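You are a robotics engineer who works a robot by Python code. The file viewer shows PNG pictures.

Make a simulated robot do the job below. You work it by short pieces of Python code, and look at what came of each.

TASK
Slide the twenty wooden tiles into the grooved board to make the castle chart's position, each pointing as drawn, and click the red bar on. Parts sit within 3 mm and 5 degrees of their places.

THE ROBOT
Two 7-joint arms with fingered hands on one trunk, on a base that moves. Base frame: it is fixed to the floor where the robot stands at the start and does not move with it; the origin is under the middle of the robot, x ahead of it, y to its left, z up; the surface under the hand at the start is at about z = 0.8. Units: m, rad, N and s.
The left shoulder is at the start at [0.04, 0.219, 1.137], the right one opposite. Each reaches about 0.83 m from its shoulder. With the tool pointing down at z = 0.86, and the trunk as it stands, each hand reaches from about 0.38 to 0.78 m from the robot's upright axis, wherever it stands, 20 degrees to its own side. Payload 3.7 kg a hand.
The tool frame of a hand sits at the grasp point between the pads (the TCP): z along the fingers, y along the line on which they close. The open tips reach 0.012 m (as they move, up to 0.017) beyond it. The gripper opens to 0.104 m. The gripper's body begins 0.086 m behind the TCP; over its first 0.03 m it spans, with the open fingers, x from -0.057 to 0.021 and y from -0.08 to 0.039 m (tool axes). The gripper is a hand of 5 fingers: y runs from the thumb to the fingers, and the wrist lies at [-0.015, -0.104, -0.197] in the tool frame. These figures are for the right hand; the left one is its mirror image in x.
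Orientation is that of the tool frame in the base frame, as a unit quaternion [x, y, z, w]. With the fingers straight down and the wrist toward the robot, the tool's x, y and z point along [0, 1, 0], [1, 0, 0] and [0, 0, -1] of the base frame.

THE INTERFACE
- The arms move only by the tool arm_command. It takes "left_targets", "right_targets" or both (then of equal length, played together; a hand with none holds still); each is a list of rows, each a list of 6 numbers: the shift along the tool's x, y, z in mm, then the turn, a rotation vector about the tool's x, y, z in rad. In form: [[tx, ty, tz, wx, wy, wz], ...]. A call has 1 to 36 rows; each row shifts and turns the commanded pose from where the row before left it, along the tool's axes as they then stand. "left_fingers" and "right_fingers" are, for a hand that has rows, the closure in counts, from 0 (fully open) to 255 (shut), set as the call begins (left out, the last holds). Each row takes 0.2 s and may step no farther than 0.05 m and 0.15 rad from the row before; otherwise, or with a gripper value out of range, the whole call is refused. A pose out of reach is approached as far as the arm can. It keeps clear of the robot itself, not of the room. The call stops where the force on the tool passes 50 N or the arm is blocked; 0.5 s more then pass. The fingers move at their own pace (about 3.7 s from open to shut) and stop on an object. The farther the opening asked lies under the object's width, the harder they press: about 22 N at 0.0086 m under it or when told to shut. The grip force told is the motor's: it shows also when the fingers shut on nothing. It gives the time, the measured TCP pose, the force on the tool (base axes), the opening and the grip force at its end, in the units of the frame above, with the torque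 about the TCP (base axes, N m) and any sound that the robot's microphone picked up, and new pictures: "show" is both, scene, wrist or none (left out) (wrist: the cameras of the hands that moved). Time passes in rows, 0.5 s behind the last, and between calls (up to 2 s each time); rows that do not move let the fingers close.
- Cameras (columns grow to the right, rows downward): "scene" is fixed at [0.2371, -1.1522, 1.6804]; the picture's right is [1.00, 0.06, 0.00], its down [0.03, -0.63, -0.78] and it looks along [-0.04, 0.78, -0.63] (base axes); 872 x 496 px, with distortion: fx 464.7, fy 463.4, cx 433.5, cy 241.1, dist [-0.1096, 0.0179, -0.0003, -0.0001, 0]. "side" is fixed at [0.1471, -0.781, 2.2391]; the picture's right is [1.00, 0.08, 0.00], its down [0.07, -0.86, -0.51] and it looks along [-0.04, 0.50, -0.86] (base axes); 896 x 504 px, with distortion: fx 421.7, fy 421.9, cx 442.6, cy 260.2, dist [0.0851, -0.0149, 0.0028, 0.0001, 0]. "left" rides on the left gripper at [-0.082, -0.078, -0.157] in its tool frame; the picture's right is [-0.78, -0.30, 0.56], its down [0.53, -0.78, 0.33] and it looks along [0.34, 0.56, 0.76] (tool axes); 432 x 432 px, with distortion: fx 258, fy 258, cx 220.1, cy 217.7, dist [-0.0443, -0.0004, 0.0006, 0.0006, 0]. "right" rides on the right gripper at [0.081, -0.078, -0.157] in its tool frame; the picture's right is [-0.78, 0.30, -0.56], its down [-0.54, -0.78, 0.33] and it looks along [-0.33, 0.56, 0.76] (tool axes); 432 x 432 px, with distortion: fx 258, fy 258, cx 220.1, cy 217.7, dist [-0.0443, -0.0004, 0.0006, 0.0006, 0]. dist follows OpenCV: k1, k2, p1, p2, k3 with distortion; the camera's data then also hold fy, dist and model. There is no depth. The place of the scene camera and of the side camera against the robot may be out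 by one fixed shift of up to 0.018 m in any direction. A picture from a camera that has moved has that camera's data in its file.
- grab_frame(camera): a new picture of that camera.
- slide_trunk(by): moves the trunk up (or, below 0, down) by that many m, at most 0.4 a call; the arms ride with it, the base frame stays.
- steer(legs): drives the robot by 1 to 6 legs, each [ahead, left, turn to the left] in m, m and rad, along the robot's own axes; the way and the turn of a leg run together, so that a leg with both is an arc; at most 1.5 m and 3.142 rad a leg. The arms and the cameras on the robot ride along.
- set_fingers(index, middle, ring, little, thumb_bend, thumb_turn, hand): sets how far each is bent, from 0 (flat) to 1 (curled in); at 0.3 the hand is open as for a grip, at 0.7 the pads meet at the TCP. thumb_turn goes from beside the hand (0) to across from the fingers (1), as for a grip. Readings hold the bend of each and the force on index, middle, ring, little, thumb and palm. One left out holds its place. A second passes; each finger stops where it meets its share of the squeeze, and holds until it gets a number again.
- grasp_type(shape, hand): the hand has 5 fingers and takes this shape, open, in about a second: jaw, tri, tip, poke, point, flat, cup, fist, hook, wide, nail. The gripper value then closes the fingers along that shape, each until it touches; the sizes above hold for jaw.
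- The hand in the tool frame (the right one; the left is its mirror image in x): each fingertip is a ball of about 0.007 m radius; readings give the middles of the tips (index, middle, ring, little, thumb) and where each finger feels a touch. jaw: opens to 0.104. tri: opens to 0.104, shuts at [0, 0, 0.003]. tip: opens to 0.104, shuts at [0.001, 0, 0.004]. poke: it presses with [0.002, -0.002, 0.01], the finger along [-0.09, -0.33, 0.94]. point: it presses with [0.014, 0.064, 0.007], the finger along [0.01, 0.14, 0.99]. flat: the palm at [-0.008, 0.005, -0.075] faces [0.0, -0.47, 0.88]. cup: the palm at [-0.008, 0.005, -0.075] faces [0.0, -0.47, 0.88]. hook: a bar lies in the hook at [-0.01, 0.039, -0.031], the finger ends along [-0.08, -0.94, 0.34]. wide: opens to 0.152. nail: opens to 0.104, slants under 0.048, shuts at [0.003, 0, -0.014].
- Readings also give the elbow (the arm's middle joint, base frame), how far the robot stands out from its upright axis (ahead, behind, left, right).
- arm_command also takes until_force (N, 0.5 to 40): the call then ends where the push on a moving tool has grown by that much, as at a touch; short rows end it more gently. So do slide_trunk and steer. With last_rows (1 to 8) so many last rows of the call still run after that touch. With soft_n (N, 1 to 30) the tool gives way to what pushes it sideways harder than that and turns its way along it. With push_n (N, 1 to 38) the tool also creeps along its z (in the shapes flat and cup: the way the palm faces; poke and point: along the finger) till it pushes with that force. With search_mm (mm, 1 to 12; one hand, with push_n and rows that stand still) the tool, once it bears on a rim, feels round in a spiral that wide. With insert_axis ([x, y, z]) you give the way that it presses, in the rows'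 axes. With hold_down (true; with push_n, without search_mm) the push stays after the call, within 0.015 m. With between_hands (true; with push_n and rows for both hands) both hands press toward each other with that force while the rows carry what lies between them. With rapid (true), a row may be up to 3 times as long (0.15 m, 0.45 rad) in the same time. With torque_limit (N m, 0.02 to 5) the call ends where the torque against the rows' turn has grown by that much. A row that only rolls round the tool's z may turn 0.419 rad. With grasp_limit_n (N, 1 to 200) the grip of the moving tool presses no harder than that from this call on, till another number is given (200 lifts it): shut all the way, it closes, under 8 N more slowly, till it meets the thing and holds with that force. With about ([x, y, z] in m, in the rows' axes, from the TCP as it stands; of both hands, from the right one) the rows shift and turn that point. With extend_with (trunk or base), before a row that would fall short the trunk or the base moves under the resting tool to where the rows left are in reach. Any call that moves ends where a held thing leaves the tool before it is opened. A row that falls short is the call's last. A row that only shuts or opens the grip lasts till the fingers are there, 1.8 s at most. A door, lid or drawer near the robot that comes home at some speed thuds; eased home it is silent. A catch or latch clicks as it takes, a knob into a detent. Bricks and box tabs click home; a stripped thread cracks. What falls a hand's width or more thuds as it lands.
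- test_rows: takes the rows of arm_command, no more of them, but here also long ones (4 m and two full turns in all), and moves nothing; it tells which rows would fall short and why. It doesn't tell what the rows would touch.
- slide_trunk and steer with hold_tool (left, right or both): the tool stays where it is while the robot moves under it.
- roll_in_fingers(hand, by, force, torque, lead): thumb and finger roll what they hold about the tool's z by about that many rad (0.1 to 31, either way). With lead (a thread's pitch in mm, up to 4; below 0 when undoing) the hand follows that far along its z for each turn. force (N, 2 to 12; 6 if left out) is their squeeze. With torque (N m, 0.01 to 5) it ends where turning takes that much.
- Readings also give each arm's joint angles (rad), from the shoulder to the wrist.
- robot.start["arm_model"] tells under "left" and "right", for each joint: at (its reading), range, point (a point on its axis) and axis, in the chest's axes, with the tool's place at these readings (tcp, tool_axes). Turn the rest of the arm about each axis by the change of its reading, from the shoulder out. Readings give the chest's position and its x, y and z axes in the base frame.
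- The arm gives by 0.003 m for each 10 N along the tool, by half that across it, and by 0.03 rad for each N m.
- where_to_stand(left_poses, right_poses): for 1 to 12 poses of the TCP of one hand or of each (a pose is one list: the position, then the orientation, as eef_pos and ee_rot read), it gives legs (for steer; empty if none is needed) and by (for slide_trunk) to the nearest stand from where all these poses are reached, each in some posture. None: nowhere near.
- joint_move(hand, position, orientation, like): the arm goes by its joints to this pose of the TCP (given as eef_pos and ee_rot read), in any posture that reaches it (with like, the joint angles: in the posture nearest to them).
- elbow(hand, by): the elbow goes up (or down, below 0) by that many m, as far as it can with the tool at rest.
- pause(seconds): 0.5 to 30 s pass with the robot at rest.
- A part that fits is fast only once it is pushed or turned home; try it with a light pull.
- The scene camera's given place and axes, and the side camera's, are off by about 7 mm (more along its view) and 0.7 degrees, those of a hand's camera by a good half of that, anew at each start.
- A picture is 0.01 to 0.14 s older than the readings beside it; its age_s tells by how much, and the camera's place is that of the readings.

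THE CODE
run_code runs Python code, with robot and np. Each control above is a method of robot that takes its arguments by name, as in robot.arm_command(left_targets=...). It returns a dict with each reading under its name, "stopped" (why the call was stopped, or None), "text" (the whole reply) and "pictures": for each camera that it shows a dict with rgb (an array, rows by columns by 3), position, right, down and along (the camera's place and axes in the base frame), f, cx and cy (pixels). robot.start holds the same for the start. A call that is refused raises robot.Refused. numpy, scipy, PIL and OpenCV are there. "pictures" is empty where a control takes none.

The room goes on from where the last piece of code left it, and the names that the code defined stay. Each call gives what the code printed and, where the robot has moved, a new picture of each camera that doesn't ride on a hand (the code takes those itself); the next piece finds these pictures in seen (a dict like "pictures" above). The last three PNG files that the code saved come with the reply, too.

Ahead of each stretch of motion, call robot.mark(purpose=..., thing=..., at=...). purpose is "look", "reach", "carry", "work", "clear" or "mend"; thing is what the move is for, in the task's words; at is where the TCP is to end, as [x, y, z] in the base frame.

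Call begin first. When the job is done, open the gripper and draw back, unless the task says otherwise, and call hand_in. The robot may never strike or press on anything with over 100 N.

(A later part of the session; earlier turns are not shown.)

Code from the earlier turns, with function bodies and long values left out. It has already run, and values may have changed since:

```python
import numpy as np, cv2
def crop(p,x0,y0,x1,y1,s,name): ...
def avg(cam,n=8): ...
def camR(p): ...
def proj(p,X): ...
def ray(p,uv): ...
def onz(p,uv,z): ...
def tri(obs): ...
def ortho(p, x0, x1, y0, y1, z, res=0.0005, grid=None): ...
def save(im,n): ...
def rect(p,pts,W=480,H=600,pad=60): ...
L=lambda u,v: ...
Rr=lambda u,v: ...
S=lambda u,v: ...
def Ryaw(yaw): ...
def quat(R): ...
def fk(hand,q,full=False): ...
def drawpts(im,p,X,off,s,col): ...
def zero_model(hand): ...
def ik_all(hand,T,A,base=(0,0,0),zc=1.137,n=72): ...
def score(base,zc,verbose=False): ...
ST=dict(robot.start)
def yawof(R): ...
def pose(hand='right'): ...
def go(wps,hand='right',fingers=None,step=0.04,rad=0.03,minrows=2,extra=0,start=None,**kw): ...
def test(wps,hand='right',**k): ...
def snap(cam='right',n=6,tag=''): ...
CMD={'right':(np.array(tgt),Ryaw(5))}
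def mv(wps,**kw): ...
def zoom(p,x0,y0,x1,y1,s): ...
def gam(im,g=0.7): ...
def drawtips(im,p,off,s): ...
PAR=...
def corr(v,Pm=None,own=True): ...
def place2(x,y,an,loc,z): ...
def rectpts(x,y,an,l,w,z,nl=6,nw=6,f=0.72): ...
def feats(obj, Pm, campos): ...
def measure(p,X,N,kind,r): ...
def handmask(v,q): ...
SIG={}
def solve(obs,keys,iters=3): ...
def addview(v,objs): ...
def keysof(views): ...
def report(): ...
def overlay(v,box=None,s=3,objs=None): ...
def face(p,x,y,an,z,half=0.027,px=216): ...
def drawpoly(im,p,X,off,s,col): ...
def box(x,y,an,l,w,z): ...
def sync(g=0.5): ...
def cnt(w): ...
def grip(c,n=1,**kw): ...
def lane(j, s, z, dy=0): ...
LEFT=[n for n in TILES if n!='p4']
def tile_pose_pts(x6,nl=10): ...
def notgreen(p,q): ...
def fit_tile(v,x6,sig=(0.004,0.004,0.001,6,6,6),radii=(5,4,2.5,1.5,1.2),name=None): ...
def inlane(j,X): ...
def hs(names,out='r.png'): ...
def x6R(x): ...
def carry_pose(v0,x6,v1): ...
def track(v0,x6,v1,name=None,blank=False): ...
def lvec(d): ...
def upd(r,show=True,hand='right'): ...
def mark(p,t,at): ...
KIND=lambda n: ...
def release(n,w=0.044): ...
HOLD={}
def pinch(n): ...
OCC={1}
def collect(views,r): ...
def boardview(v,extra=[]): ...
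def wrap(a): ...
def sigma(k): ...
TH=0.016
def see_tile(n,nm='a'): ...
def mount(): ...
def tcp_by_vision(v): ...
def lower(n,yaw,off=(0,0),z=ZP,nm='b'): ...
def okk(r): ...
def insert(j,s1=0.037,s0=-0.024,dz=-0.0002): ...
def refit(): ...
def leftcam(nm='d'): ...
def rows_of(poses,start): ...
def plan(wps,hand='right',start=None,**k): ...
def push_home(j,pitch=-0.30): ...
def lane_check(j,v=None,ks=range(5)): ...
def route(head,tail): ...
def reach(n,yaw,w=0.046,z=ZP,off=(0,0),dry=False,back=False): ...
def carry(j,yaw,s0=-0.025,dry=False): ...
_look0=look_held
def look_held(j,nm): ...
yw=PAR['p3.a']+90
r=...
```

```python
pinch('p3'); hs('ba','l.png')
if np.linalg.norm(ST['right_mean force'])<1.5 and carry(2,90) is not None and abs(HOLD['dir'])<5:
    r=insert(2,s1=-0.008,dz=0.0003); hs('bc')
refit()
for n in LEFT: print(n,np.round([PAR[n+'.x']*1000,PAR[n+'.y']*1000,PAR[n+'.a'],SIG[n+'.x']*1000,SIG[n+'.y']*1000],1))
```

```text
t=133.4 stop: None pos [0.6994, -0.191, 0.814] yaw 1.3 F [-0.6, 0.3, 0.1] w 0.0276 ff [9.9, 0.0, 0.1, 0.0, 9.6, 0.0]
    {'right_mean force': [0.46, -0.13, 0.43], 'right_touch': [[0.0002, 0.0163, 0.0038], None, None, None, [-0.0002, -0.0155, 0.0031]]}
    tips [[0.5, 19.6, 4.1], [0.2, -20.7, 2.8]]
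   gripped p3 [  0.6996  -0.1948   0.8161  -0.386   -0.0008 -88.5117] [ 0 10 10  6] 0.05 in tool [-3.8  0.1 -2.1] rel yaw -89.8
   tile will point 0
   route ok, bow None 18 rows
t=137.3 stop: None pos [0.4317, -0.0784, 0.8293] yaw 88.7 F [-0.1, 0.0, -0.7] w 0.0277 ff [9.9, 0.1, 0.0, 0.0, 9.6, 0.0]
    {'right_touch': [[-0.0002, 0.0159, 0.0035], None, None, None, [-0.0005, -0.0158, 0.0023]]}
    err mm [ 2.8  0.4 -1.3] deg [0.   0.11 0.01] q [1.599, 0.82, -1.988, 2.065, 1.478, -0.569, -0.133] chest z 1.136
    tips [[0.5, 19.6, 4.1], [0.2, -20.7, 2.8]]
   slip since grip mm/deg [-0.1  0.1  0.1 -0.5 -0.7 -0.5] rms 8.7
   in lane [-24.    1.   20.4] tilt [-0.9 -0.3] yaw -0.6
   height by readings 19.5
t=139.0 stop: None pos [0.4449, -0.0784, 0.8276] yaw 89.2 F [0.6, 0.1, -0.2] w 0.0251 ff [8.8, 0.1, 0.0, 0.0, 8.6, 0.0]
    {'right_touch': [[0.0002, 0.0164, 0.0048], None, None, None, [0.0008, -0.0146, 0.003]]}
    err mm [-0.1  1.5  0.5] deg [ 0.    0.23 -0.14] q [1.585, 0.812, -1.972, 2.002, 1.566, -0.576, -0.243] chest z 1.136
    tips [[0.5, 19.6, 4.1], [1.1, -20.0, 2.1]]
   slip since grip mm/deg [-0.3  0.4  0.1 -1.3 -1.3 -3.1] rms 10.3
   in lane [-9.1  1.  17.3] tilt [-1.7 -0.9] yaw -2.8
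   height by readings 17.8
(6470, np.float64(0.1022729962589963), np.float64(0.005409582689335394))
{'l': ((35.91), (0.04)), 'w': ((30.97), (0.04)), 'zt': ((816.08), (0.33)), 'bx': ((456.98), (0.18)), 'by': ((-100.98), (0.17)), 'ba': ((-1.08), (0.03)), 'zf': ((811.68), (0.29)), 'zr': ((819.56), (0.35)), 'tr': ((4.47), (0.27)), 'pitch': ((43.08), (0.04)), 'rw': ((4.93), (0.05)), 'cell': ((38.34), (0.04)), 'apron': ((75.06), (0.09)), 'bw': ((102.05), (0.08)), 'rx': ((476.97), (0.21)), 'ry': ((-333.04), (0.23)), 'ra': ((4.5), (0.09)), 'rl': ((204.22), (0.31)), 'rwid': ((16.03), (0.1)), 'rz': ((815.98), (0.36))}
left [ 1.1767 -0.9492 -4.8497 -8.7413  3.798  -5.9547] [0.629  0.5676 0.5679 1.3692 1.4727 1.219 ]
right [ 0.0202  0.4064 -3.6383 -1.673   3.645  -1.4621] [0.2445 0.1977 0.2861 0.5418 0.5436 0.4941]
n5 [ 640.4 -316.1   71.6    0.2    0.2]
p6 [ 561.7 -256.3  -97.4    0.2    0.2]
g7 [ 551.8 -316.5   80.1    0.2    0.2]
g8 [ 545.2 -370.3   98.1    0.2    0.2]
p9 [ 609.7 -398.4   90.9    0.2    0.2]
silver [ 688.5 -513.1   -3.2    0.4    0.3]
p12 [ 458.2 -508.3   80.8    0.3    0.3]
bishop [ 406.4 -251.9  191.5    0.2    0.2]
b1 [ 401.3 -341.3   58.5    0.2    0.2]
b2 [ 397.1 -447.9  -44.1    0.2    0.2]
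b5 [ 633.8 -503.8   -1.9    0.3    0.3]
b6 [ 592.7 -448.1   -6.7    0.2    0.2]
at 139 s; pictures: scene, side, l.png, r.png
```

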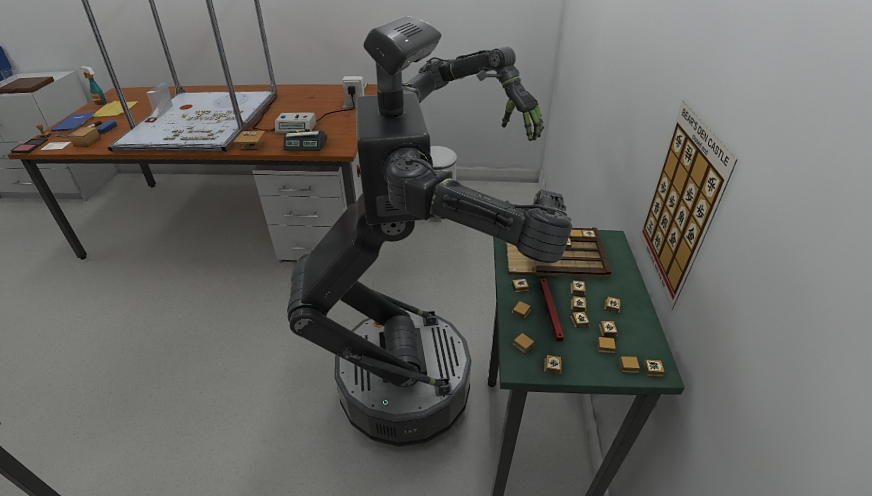

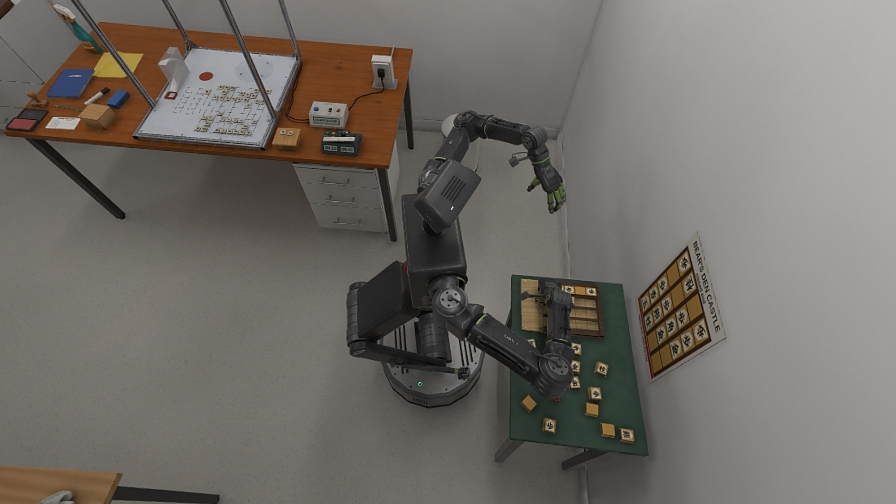

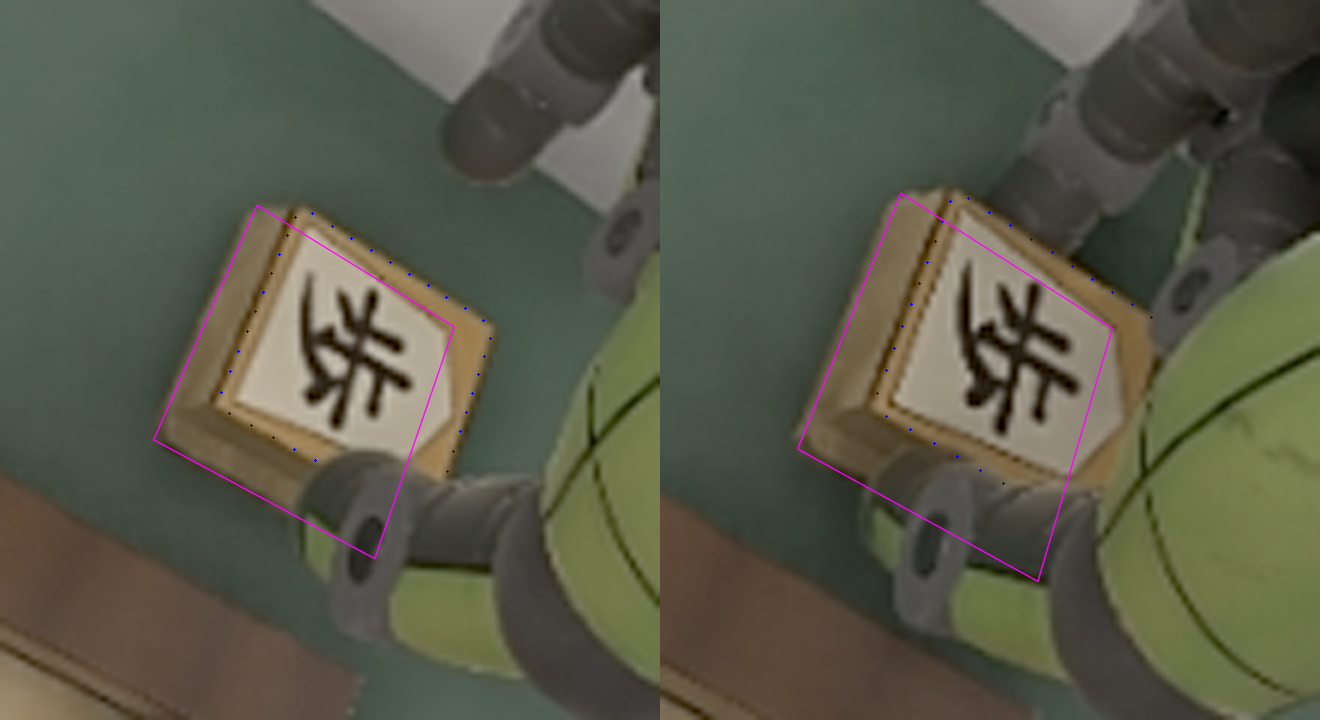

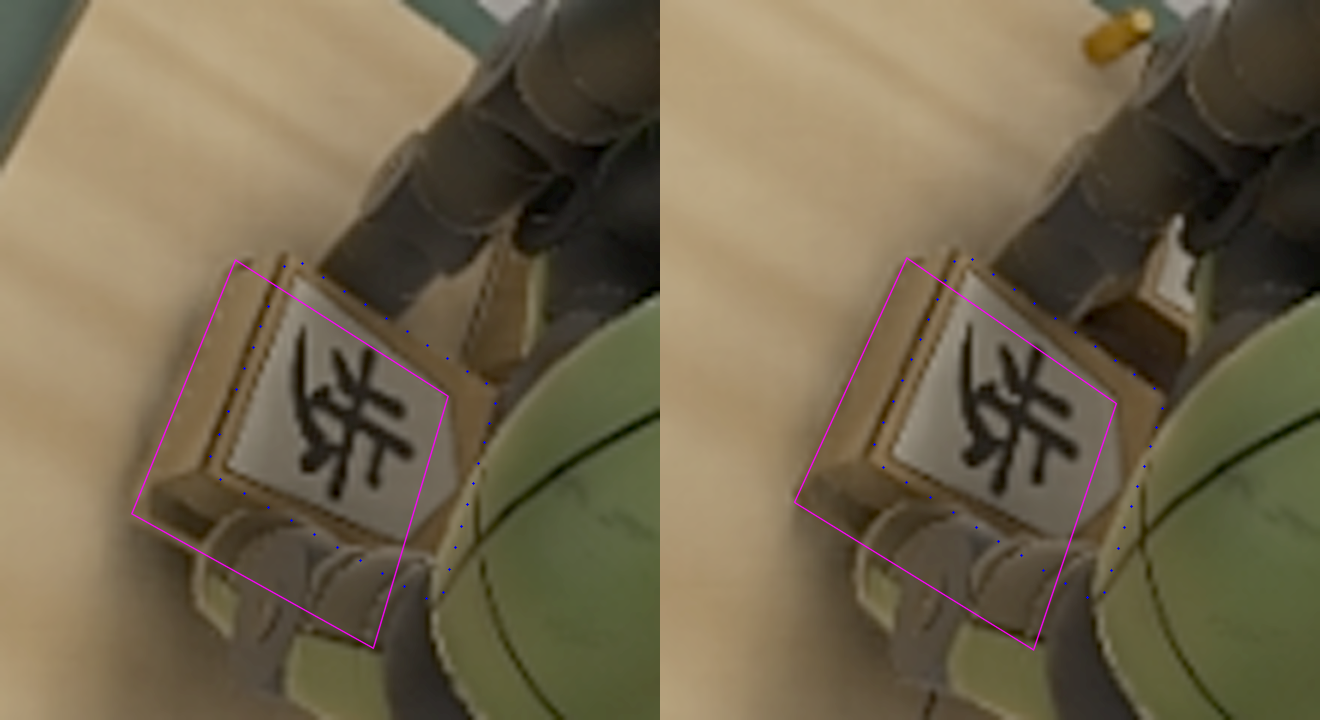

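```python
def insert(j,s1=0.037,s0=-0.024,dz=0.0):
    xh=HOLD['xh']; il=inlane(j,xh); p,R=CMD['right']; y0=yawof(R); y0+=360*(y0<-125); yw=y0-((xh[5]-PAR['ba']+90)%180-90)
    assert abs(il[1])<0.004 and abs(yw-y0)<4 and np.abs(xh[3:5]).max()<4 and abs(il[2]-TH-0.005)<0.003
    err=pose()[0]-p
    e1=p+lvec([s0-il[0],-il[1],0])+0.4*err; e1[2]=HOLD['v']['tcp'][2]+0.0118+dz-0.4*err[2]; e2=e1+lvec([s1-s0,0,0])
    mark('work',KIND(HOLD['n']),e2)
    r=mv([(e1,yw),(e2,yw)],step=0.005,rad=0.002,until_force=8)
    OCC.add(j); look_held(j,'c'); return r
release('p3',0.037)
yw=PAR['silver.a']
r=reach('silver',yw,0.037,z=0.842,off=(0.001,0))
if okk(r):
    ty=-ST['right_fingertips'][4][1]; o=ty-0.005-0.018-0.0018; print('off',o)
    r=lower('silver',yw,off=(o,0),z=0.815)
if okk(r):
    pinch('silver'); hs('ba','l.png'); leftcam(); hs('d'); carry(2,0,s0=-0.067,dry=True)
```

```text
t=140.3 stop: None pos [0.4449, -0.0786, 0.8277] yaw 89.2 F [-0.6, 0.0, -0.6] w 0.0371 ff [0.0, 0.0, 0.1, 0.0, 0.0, 0.0]
    {'right_mean force': [0.08, 0.12, 0.04]}
    tips [[-0.1, 26.5, 3.9], [0.8, -26.3, 2.9]]
   route ok, bow None 19 rows
t=145.1 stop: None pos [0.6901, -0.5133, 0.8425] yaw -3.2 F [0.4, -0.5, 0.6] w 0.0371 ff [0.0, 0.0, 0.1, 0.0, 0.0, 0.1]
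    err mm [ 0.6 -0.2  0.5] deg [ 0.08 -0.08 -0.06] q [1.628, 1.227, -1.995, 1.216, 1.496, -0.607, 0.361] chest z 1.1374
    tips [[1.4, 25.8, 4.5], [0.2, -26.1, 2.4]]
off 0.0013000000000000021
   seen silver [ 0.6884 -0.513   0.8162 -0.0505 -0.1487 -3.1735] [10  6 10  7] model [ 0.6885 -0.5131 -3.1831]
   tcp vision-reading [-0.4  0.3  0.2]
t=146.7 stop: None pos [0.6906, -0.5111, 0.8144] yaw -3.2 F [0.6, 0.8, 0.4] w 0.0373 ff [0.2, 0.0, 0.1, 0.1, 0.0, 0.0]
    err mm [ 1.1  2.1 -0.1] deg [ 0.08 -0.08 -0.06] q [1.555, 1.197, -1.995, 1.178, 1.504, -0.539, 0.368] chest z 1.1374
    tips [[1.4, 25.8, 4.5], [0.2, -26.1, 2.4]]
t=147.8 stop: None pos [0.6907, -0.5109, 0.8146] yaw -3.2 F [0.4, -0.2, 0.2] w 0.0335 ff [9.1, 0.0, 0.0, 0.0, 9.0, 0.0]
    {'right_mean force': [0.04, -0.19, -0.35], 'right_touch': [[-0.0005, 0.0189, 0.0043], None, None, None, [-0.0007, -0.0188, 0.0032]]}
    tips [[0.7, 24.7, 4.3], [0.4, -24.2, 2.9]]
   gripped silver [ 0.691  -0.5132  0.8164 -0.2263 -0.4127 -2.6932] [10  5  3  9] 0.07 in tool [-2.3  0.4 -1.8] rel yaw 0.5
   tile will point 0
   route ok, bow None 20 rows
at 148 s; pictures: scene, side, l.png, r.png
```

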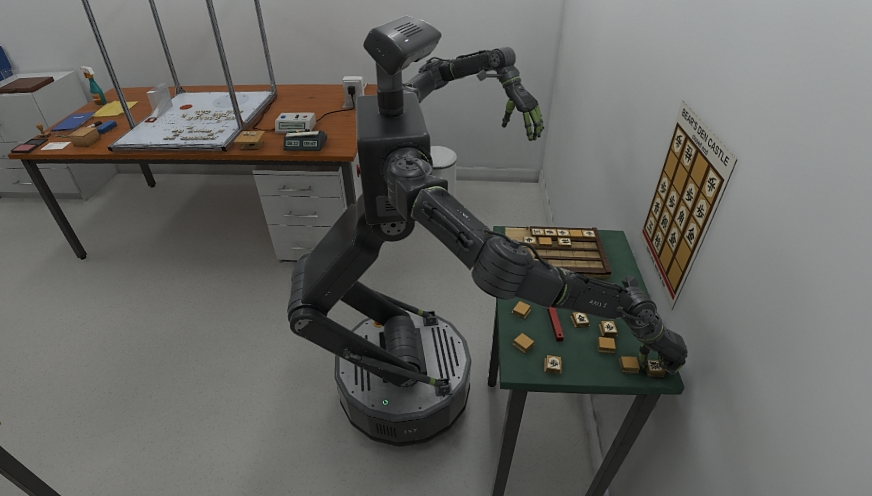

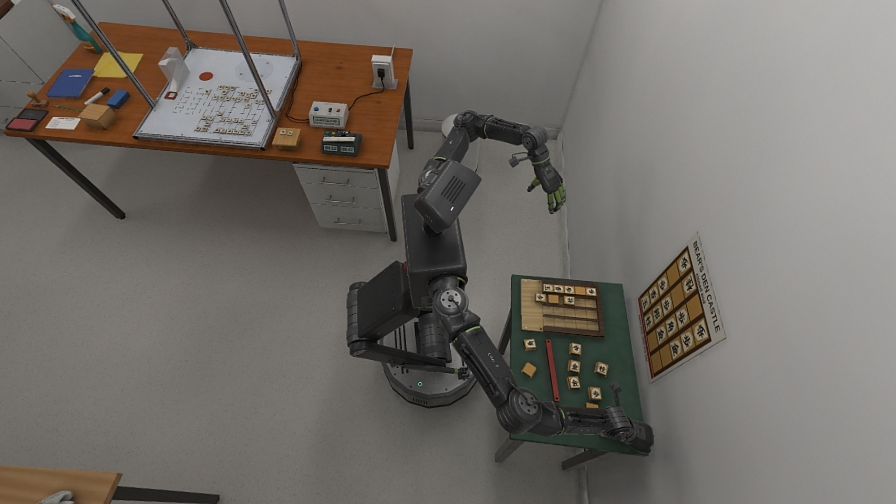

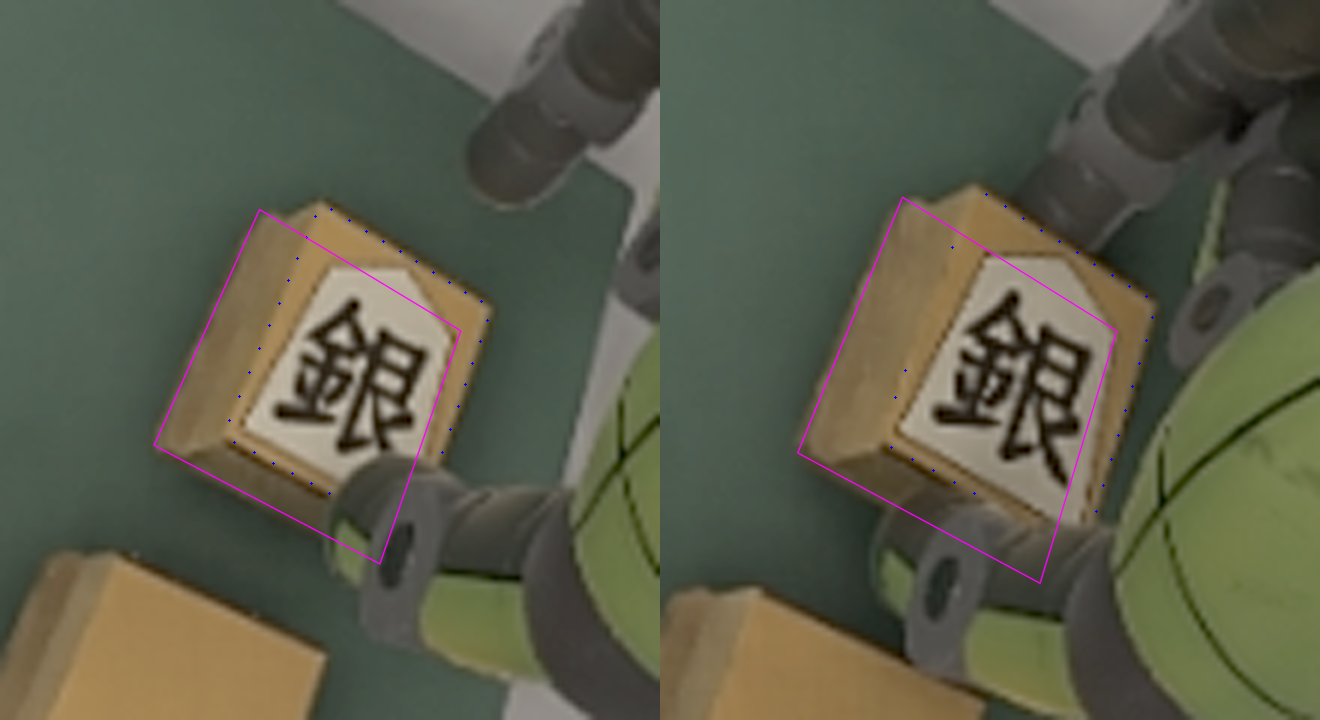

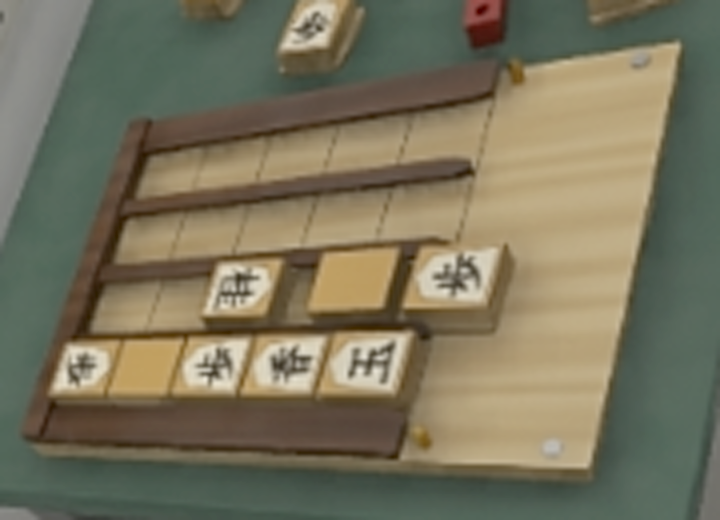

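```python
r=None
if carry(2,0,s0=-0.068) is not None and abs(HOLD['dir'])<5:
    r=insert(2,s0=-0.066,s1=0.035); hs('bc')
if r and r['stopped'] is None:
    release('silver',0.038)
    r=reach('n5',PAR['n5.a'],0.046)
    if okk(r): pinch('n5'); leftcam(); hs('ad','l.png'); carry(2,0,dry=True)
```

```text
tile will point 0
   route ok, bow None 20 rows
t=152.9 stop: None pos [0.3878, -0.0755, 0.8295] yaw -1.5 F [0.1, 0.0, -0.4] w 0.0331 ff [9.2, 0.0, 0.0, 0.0, 9.1, 0.0]
    {'right_touch': [[-0.0005, 0.0189, 0.004], None, None, None, [-0.0003, -0.0199, 0.0025]]}
    err mm [-1.2  0.3 -1.4] deg [-0.24 -0.08  0.09] q [1.48, 0.387, -1.943, 2.354, 0.719, -1.768, 2.257] chest z 1.1324
    tips [[0.7, 24.7, 4.3], [-0.7, -24.2, 3.5]]
   slip since grip mm/deg [ 0.2 -0.5  0.1 -0.4  0.3  0.7] rms 3.7
   in lane [-68.6   1.2  19.3] tilt [-0.8 -0.1] yaw 0.7
   height by readings 19.1
t=157.8 stop: None pos [0.493, -0.0777, 0.8255] yaw -2.1 F [0.5, 0.3, 0.3] w 0.0331 ff [9.3, 0.1, 0.0, 0.0, 9.2, 0.1]
    {'right_touch': [[0.0005, 0.0205, 0.0035], None, None, None, [-0.0009, -0.0184, 0.0041]]}
    err mm [ 0.9  1.2 -1.5] deg [-0.32  0.01  0.24] q [1.541, 0.511, -1.937, 2.082, 0.733, -1.482, 1.977] chest z 1.1354
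    tips [[0.7, 24.7, 4.3], [-0.7, -24.2, 3.5]]
   slip since grip mm/deg [ 0.1 -0.6  0.1 -0.3 -0.   1. ] rms 3.6
   in lane [36.3 -0.1 15.7] tilt [-0.9 -0.5] yaw 0.5
   height by readings 15.1
t=158.6 stop: None pos [0.4927, -0.0777, 0.8255] yaw -2.1 F [0.7, 0.9, 0.2] w 0.0371 ff [0.4, 0.1, 0.1, 0.0, 0.2, 0.0]
    {'right_mean force': [-0.19, 0.07, -0.39], 'right_touch': [[-0.0001, 0.0269, 0.0017], None, None, None, None]}
    tips [[0.1, 25.3, 4.4], [-1.5, -26.5, 2.3]]
   route ok, bow None 16 rows
t=162.9 stop: None pos [0.6412, -0.3156, 0.8142] yaw 71.5 F [0.3, 0.6, 0.0] w 0.0469 ff [0.0, 0.0, 0.0, 0.0, 0.0, 0.0]
    err mm [0.8 0.5 0.4] deg [-0.11  0.02 -0.09] q [1.471, 1.009, -1.841, 1.19, 2.292, -0.881, -1.204] chest z 1.1356
    tips [[-0.7, 29.8, 4.6], [-0.6, -31.1, 2.9]]
t=164.4 stop: None pos [0.641, -0.3151, 0.8138] yaw 71.6 F [-0.3, -0.2, 0.4] w 0.0351 ff [9.1, 0.0, 0.1, 0.0, 9.0, 0.0]
    {'right_mean force': [-0.01, -0.02, 0.16], 'right_touch': [[-0.0005, 0.0185, 0.0049], None, None, None, [-0.0003, -0.02, 0.0031]]}
    tips [[0.8, 22.1, 3.5], [-0.6, -24.9, 3.6]]
   gripped n5 [ 0.6399 -0.3151  0.8162  0.0435 -0.7135 72.0963] [ 6  5 10  0] 0.02 in tool [ 1.1 -0.3 -2.4] rel yaw 0.5
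   tile will point 0
   route ok, bow None 16 rows
at 164 s; pictures: scene, side, r.png, l.png
```

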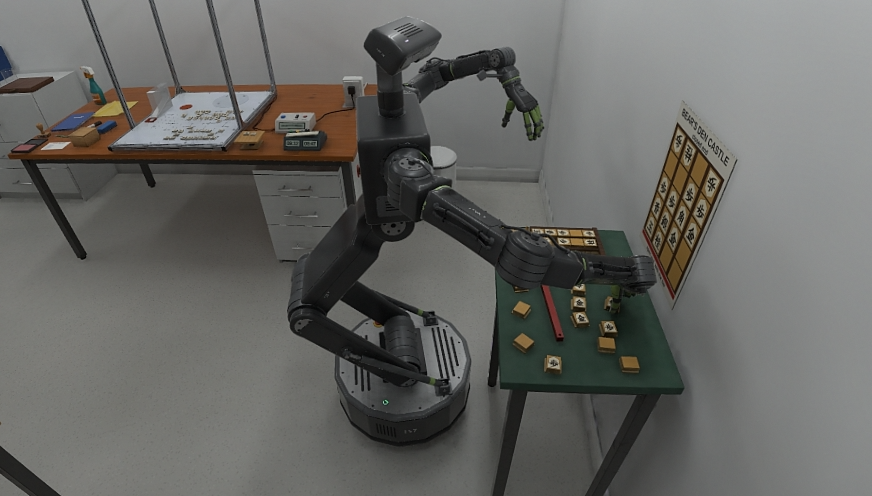

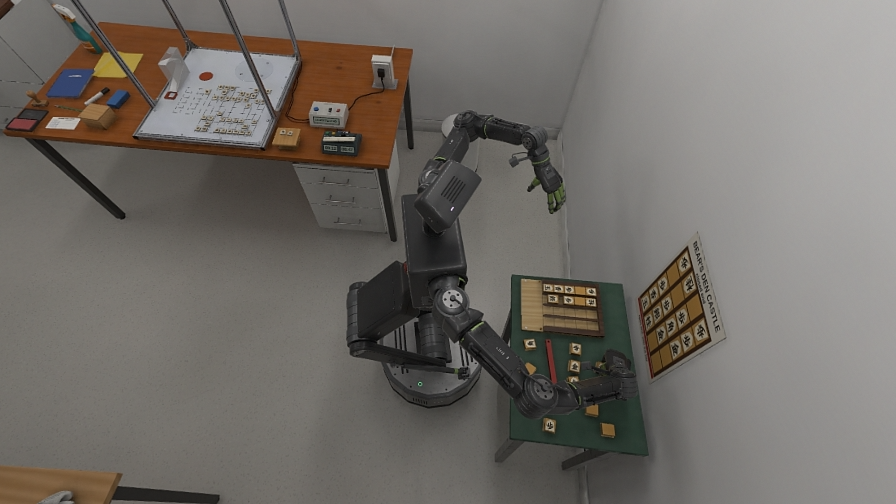

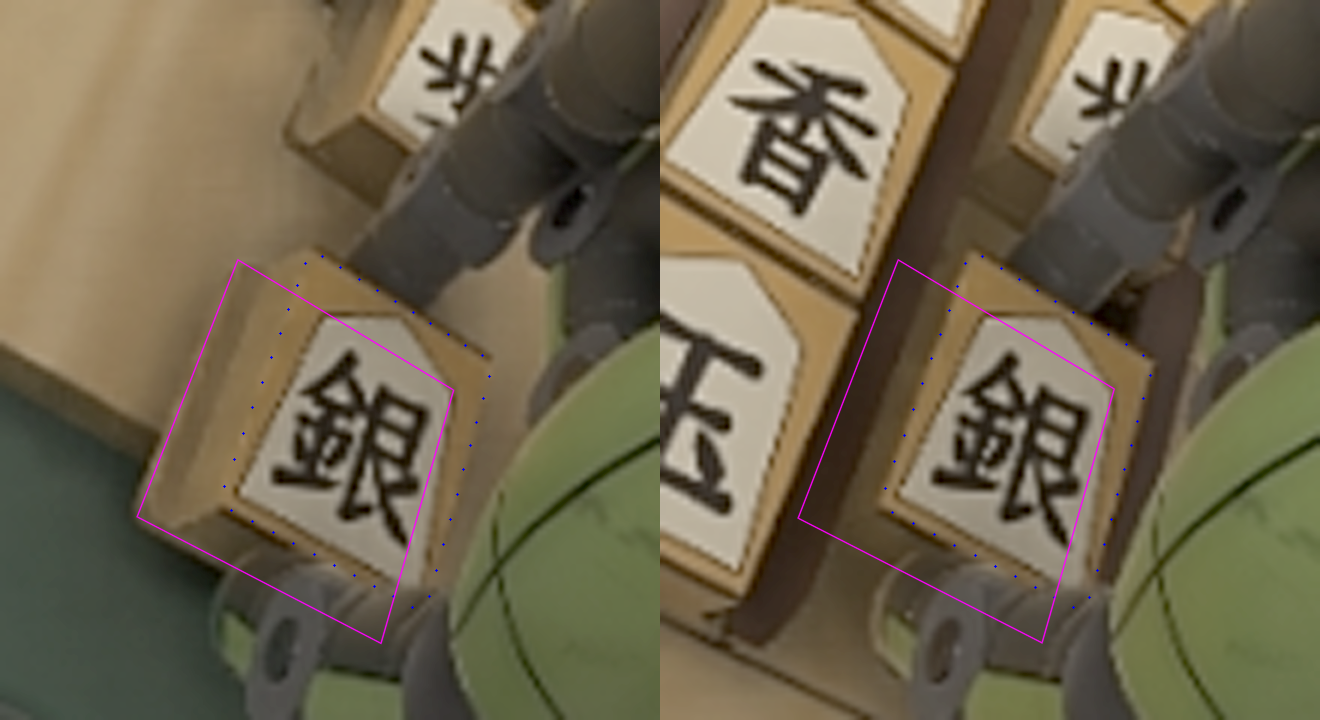

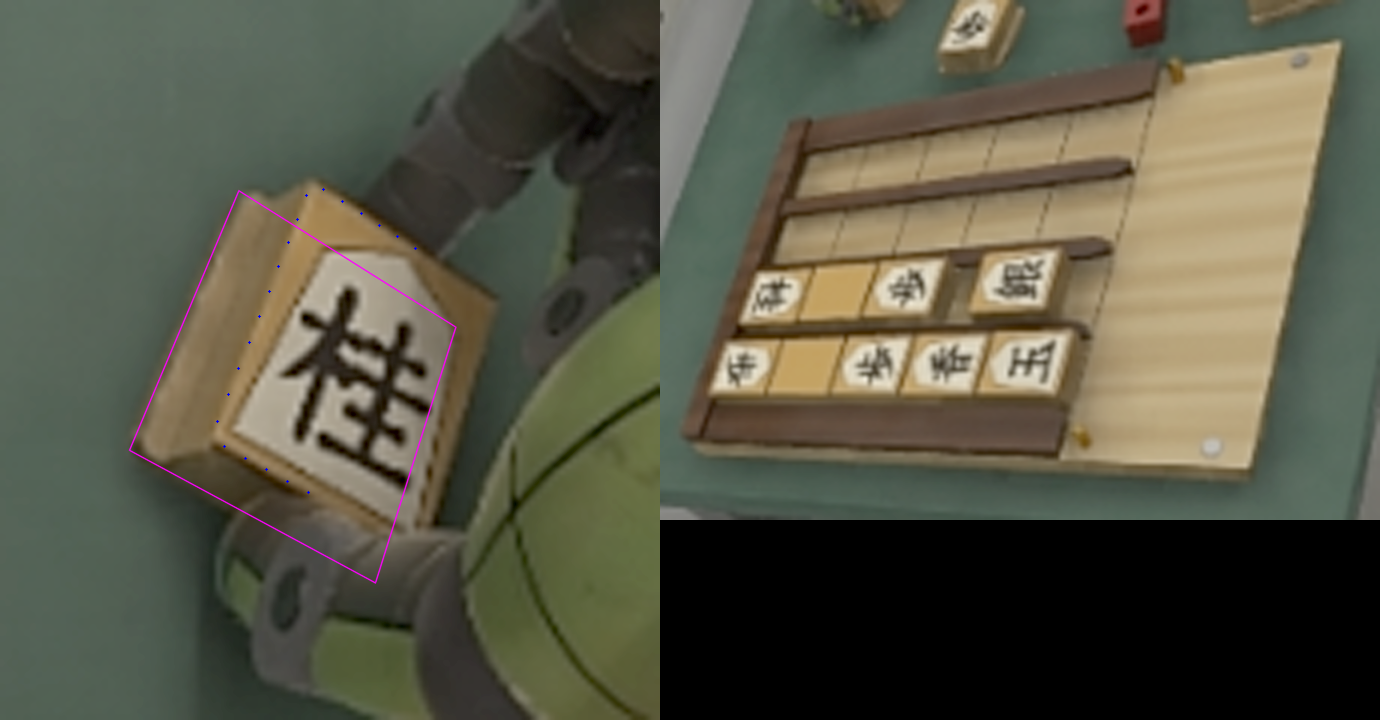

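```python
r=None
if carry(2,0) is not None and abs(HOLD['dir'])<5:
    r=insert(2,s1=-0.002); hs('bc','l.png')
if r and r['stopped'] is None:
    r=push_home(2)
    if r:
        v=lane_check(2); save(gam(zoom(v,100,110,330,380,4)),'r.png')
```

```text
tile will point 0
   route ok, bow None 16 rows
t=168.6 stop: None pos [0.433, -0.0787, 0.831] yaw -1.6 F [0.3, -0.3, -0.7] w 0.0336 ff [8.8, 0.0, 0.0, 0.0, 8.8, 0.1]
    {'right_touch': [[-0.0002, 0.0178, 0.0038], None, None, None, [-0.0015, -0.0196, 0.0032]]}
    err mm [0.3 1.4 0.7] deg [-0.   -0.16 -0.03] q [1.536, 0.468, -1.967, 2.265, 0.712, -1.62, 2.143] chest z 1.1345
    tips [[-0.1, 23.0, 4.8], [-0.3, -24.2, 1.7]]
   slip since grip mm/deg [ 0.4 -1.  -0.5 -2.3  0.4 -0.5] rms 11.4
   in lane [-25.9   0.3  20.8] tilt [-2.2 -0.6] yaw -0.4
   height by readings 21.4
t=170.4 stop: None pos [0.4578, -0.0799, 0.8262] yaw -1.4 F [-0.4, -0.6, -0.5] w 0.0332 ff [9.1, 0.0, 0.0, 0.0, 9.1, 0.1]
    {'right_touch': [[-0.0004, 0.0182, 0.0042], None, None, None, [-0.0008, -0.0201, 0.003]]}
    err mm [1.1 0.3 0.9] deg [ 0.08 -0.24 -0.14] q [1.536, 0.494, -1.963, 2.192, 0.707, -1.552, 2.073] chest z 1.1345
    tips [[-0.1, 23.0, 4.8], [-0.3, -24.2, 1.7]]
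   slip since grip mm/deg [ 0.4 -1.4 -0.7 -2.6  0.4 -0.4] rms 11.6
   in lane [-0.7  0.8 16.8] tilt [-2.4 -0.8] yaw -0.3
   height by readings 16.6
t=171.2 stop: None pos [0.4577, -0.0798, 0.8262] yaw -1.4 F [-0.7, 1.2, 0.6] w 0.0367 ff [0.5, 0.0, 0.0, 0.0, 0.3, 0.0]
    {'right_mean force': [-0.21, 0.18, -0.03], 'right_touch': [[0.0003, 0.0279, 0.0004], None, None, None, None]}
    tips [[-0.4, 25.4, 3.6], [-0.9, -27.1, 3.4]]
t=174.8 stop: stopped in row 14 (right hand): the force on the tool changed by as much as was asked; the commanded pose now lies on the row's line, as far along as the tool got pos [0.4796, -0.08, 0.8346] yaw -1.4 F [-4.3, -1.0, -1.0] w 0.0392 ff [0.0, 0.1, 0.0, 0.0, 5.2, 0.0]
    {'right_touch': [None, None, None, None, [-0.0001, -0.0239, 0.0048]]}
   pushed 25.0 of 23.4
   lane 2 row 1 off mm [ 1.8 -0.9  0.1] yaw -0.4 [10  8 10  8]
   lane 2 row 2 off mm [ 1.5 -0.5  0. ] yaw -0.5 [ 7  9 10  3]
   lane 2 row 3 off mm [ 1.3 -0.6 -0. ] yaw -1.0 [10  7 10  5]
   lane 2 row 4 off mm [ 0.8 -0.4  0. ] yaw -0.9 [10 10 10 10]
   lane 2 row 5 off mm [1.  0.1 0. ] yaw -0.3 [10 10 10 10]
at 175 s; pictures: scene, side, l.png, r.png
```

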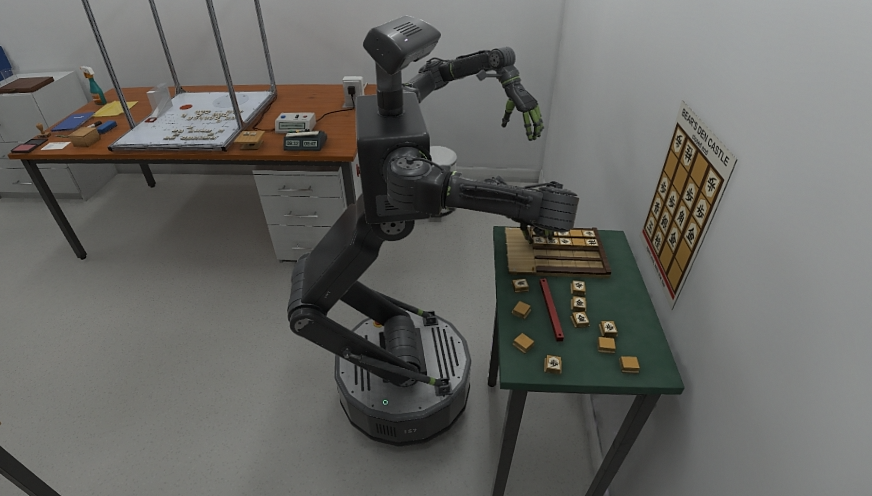

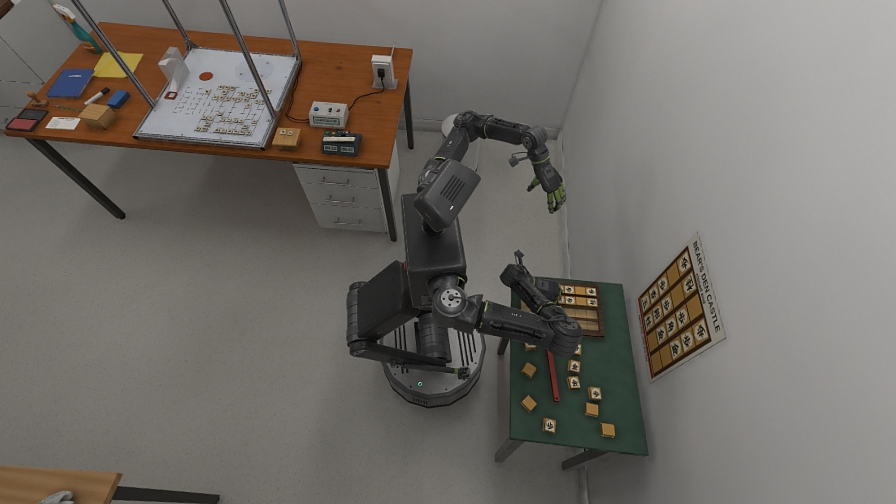

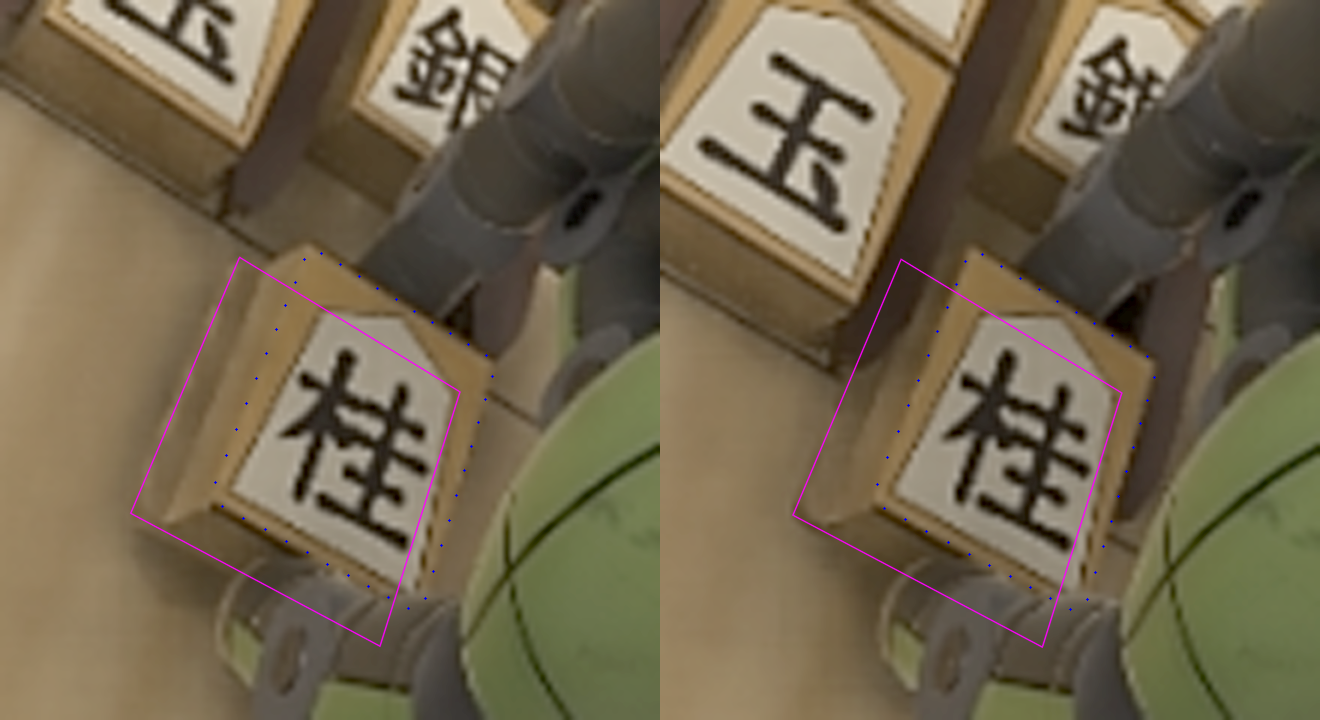

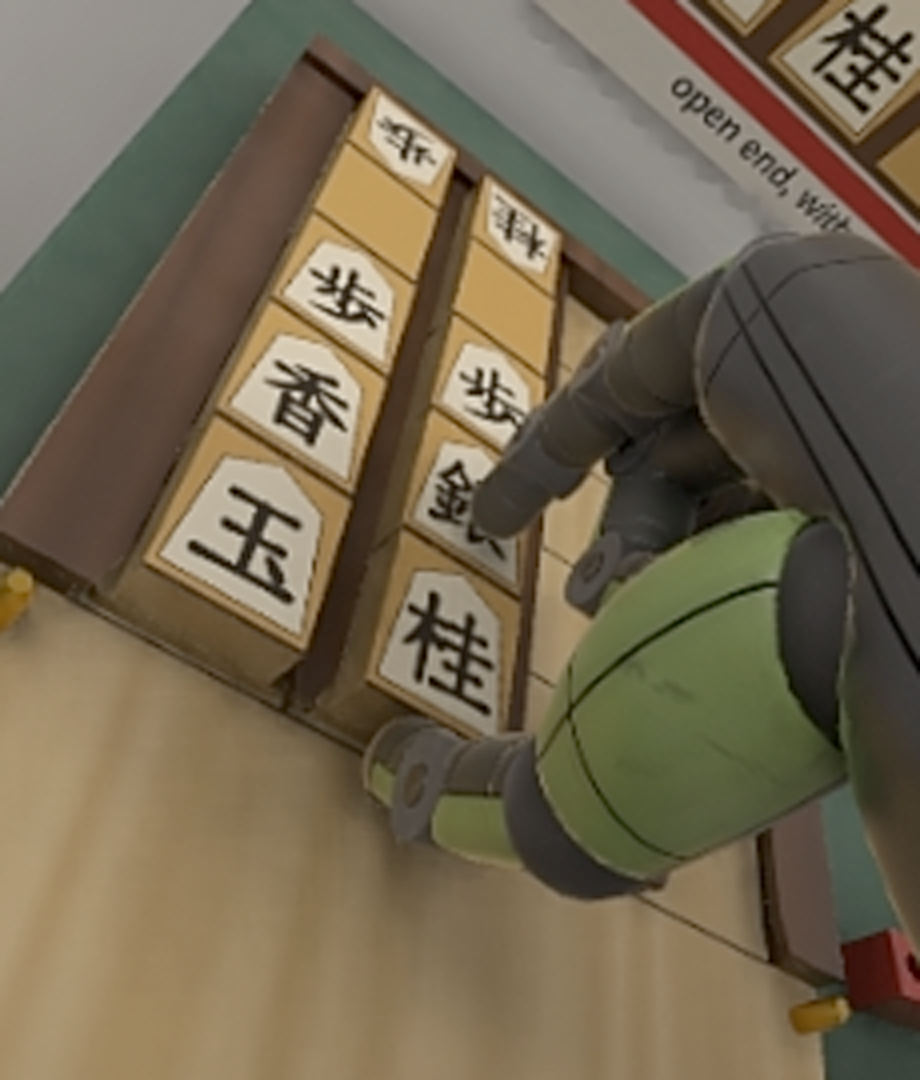

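```python
CMD['right']=(CMD['right'][0]+[0.0012,0,0],CMD['right'][1])
r=reach('b6',PAR['b6.a'],0.052,back=True)
ok=False
if okk(r):
    pinch('b6'); hs('a','l.png')
    if carry(3,0) is not None:
        r=insert(3); hs('bc'); ok=r['stopped'] is None
if ok:
    release('b6',0.039)
    r=reach('p9',PAR['p9.a'],0.046)
    if okk(r): pinch('p9'); leftcam(); hs('ad','l.png'); carry(3,0,dry=True)
```

```text
route ok, bow None 17 rows
t=179.2 stop: None pos [0.5931, -0.4471, 0.8148] yaw -6.9 F [-0.6, 0.4, -0.6] w 0.0509 ff [0.0, 0.0, 0.1, 0.1, 0.0, 0.0]
    err mm [0.4 1.  1. ] deg [-0.08  0.09 -0.23] q [1.693, 1.422, -2.119, 1.778, 0.878, -0.721, 1.068] chest z 1.1367
    tips [[0.4, 33.0, 4.0], [-0.1, -34.6, 3.2]]
t=180.7 stop: None pos [0.5931, -0.4471, 0.8147] yaw -6.9 F [0.5, -0.3, 0.6] w 0.0335 ff [9.0, 0.0, 0.0, 0.0, 8.9, 0.0]
    {'right_mean force': [0.16, 0.02, 0.11], 'right_touch': [[0.0009, 0.0189, 0.004], None, None, None, [-0.0002, -0.0189, 0.003]]}
    tips [[0.7, 23.1, 4.1], [-0.8, -23.8, 2.4]]
   gripped b6 [ 0.5928 -0.448   0.8162 -0.0856 -0.1258 -6.0949] [10  6  8  9] 0.08 in tool [-0.9 -0.2 -1.5] rel yaw 0.8
   tile will point 0
   route ok, bow None 16 rows
t=185.0 stop: None pos [0.4333, -0.1217, 0.8298] yaw -1.8 F [0.5, 0.2, -0.4] w 0.0326 ff [9.1, 0.1, 0.0, 0.0, 9.1, 0.0]
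    {'right_touch': [[0.0005, 0.0184, 0.0042], None, None, None, [-0.0002, -0.0185, 0.0033]]}
    err mm [ 1.5 -0.6 -1.4] deg [ 0.16 -0.    0.1 ] q [1.546, 0.614, -2.021, 2.347, 0.644, -1.576, 2.117] chest z 1.1383
    tips [[-0.2, 23.2, 3.8], [-0.8, -23.8, 2.4]]
   in lane [-23.3   0.9  19.8] tilt [ 0.1 -0.1] yaw 0.0
   height by readings 19.3
t=188.2 stop: None pos [0.4921, -0.1229, 0.8253] yaw -1.8 F [-0.6, 0.9, 0.2] w 0.0322 ff [9.2, 0.0, 0.0, 0.1, 9.3, 0.0]
    {'right_touch': [[0.0002, 0.0186, 0.0042], None, None, None, [-0.0005, -0.019, 0.003]]}
    err mm [-0.6  0.5 -1.8] deg [ 0.16 -0.    0.15] q [1.588, 0.658, -2.014, 2.178, 0.686, -1.41, 1.965] chest z 1.1359
    tips [[-0.2, 23.2, 3.8], [-0.8, -23.8, 2.4]]
   in lane [35.8  0.3 16.5] tilt [ 0.2 -0.2] yaw 0.1
   height by readings 14.8
t=189.3 stop: None pos [0.4932, -0.1235, 0.8262] yaw -1.8 F [0.3, 0.1, 0.2] w 0.0383 ff [0.0, 0.1, 0.0, 0.0, 0.1, 0.0]
    {'right_mean force': [0.07, 0.15, 0.24]}
    tips [[-0.1, 26.7, 2.9], [0.0, -28.1, 2.8]]
   route ok, bow None 19 rows
t=194.2 stop: None pos [0.6105, -0.3975, 0.8139] yaw 91.0 F [0.7, -0.6, -0.5] w 0.0441 ff [0.0, 0.0, 0.0, 0.0, 0.0, 0.1]
    err mm [0.8 0.9 0.1] deg [-0.12  0.11  0.11] q [1.454, 1.042, -1.862, 0.96, 2.438, -1.246, -1.735] chest z 1.1365
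    tips [[0.5, 29.7, 3.7], [-0.8, -30.8, 2.6]]
t=195.5 stop: None pos [0.6105, -0.3977, 0.8139] yaw 91.0 F [-0.1, 1.0, -0.3] w 0.0327 ff [8.9, 0.0, 0.1, 0.0, 8.9, 0.0]
    {'right_mean force': [-0.1, -0.05, 0.42], 'right_touch': [[0.0008, 0.0173, 0.0046], None, None, None, [0.0008, -0.0197, 0.0034]]}
    tips [[0.3, 21.7, 4.1], [0.2, -24.8, 2.6]]
   gripped p9 [ 0.6089 -0.4002  0.8162  0.0684 -0.5304 91.6934] [ 4  4 10  0] 0.1 in tool [ 1.7 -2.5 -2.3] rel yaw 0.7
   tile will point 0
   route ok, bow None 19 rows
at 195 s; pictures: scene, side, r.png, l.png
```

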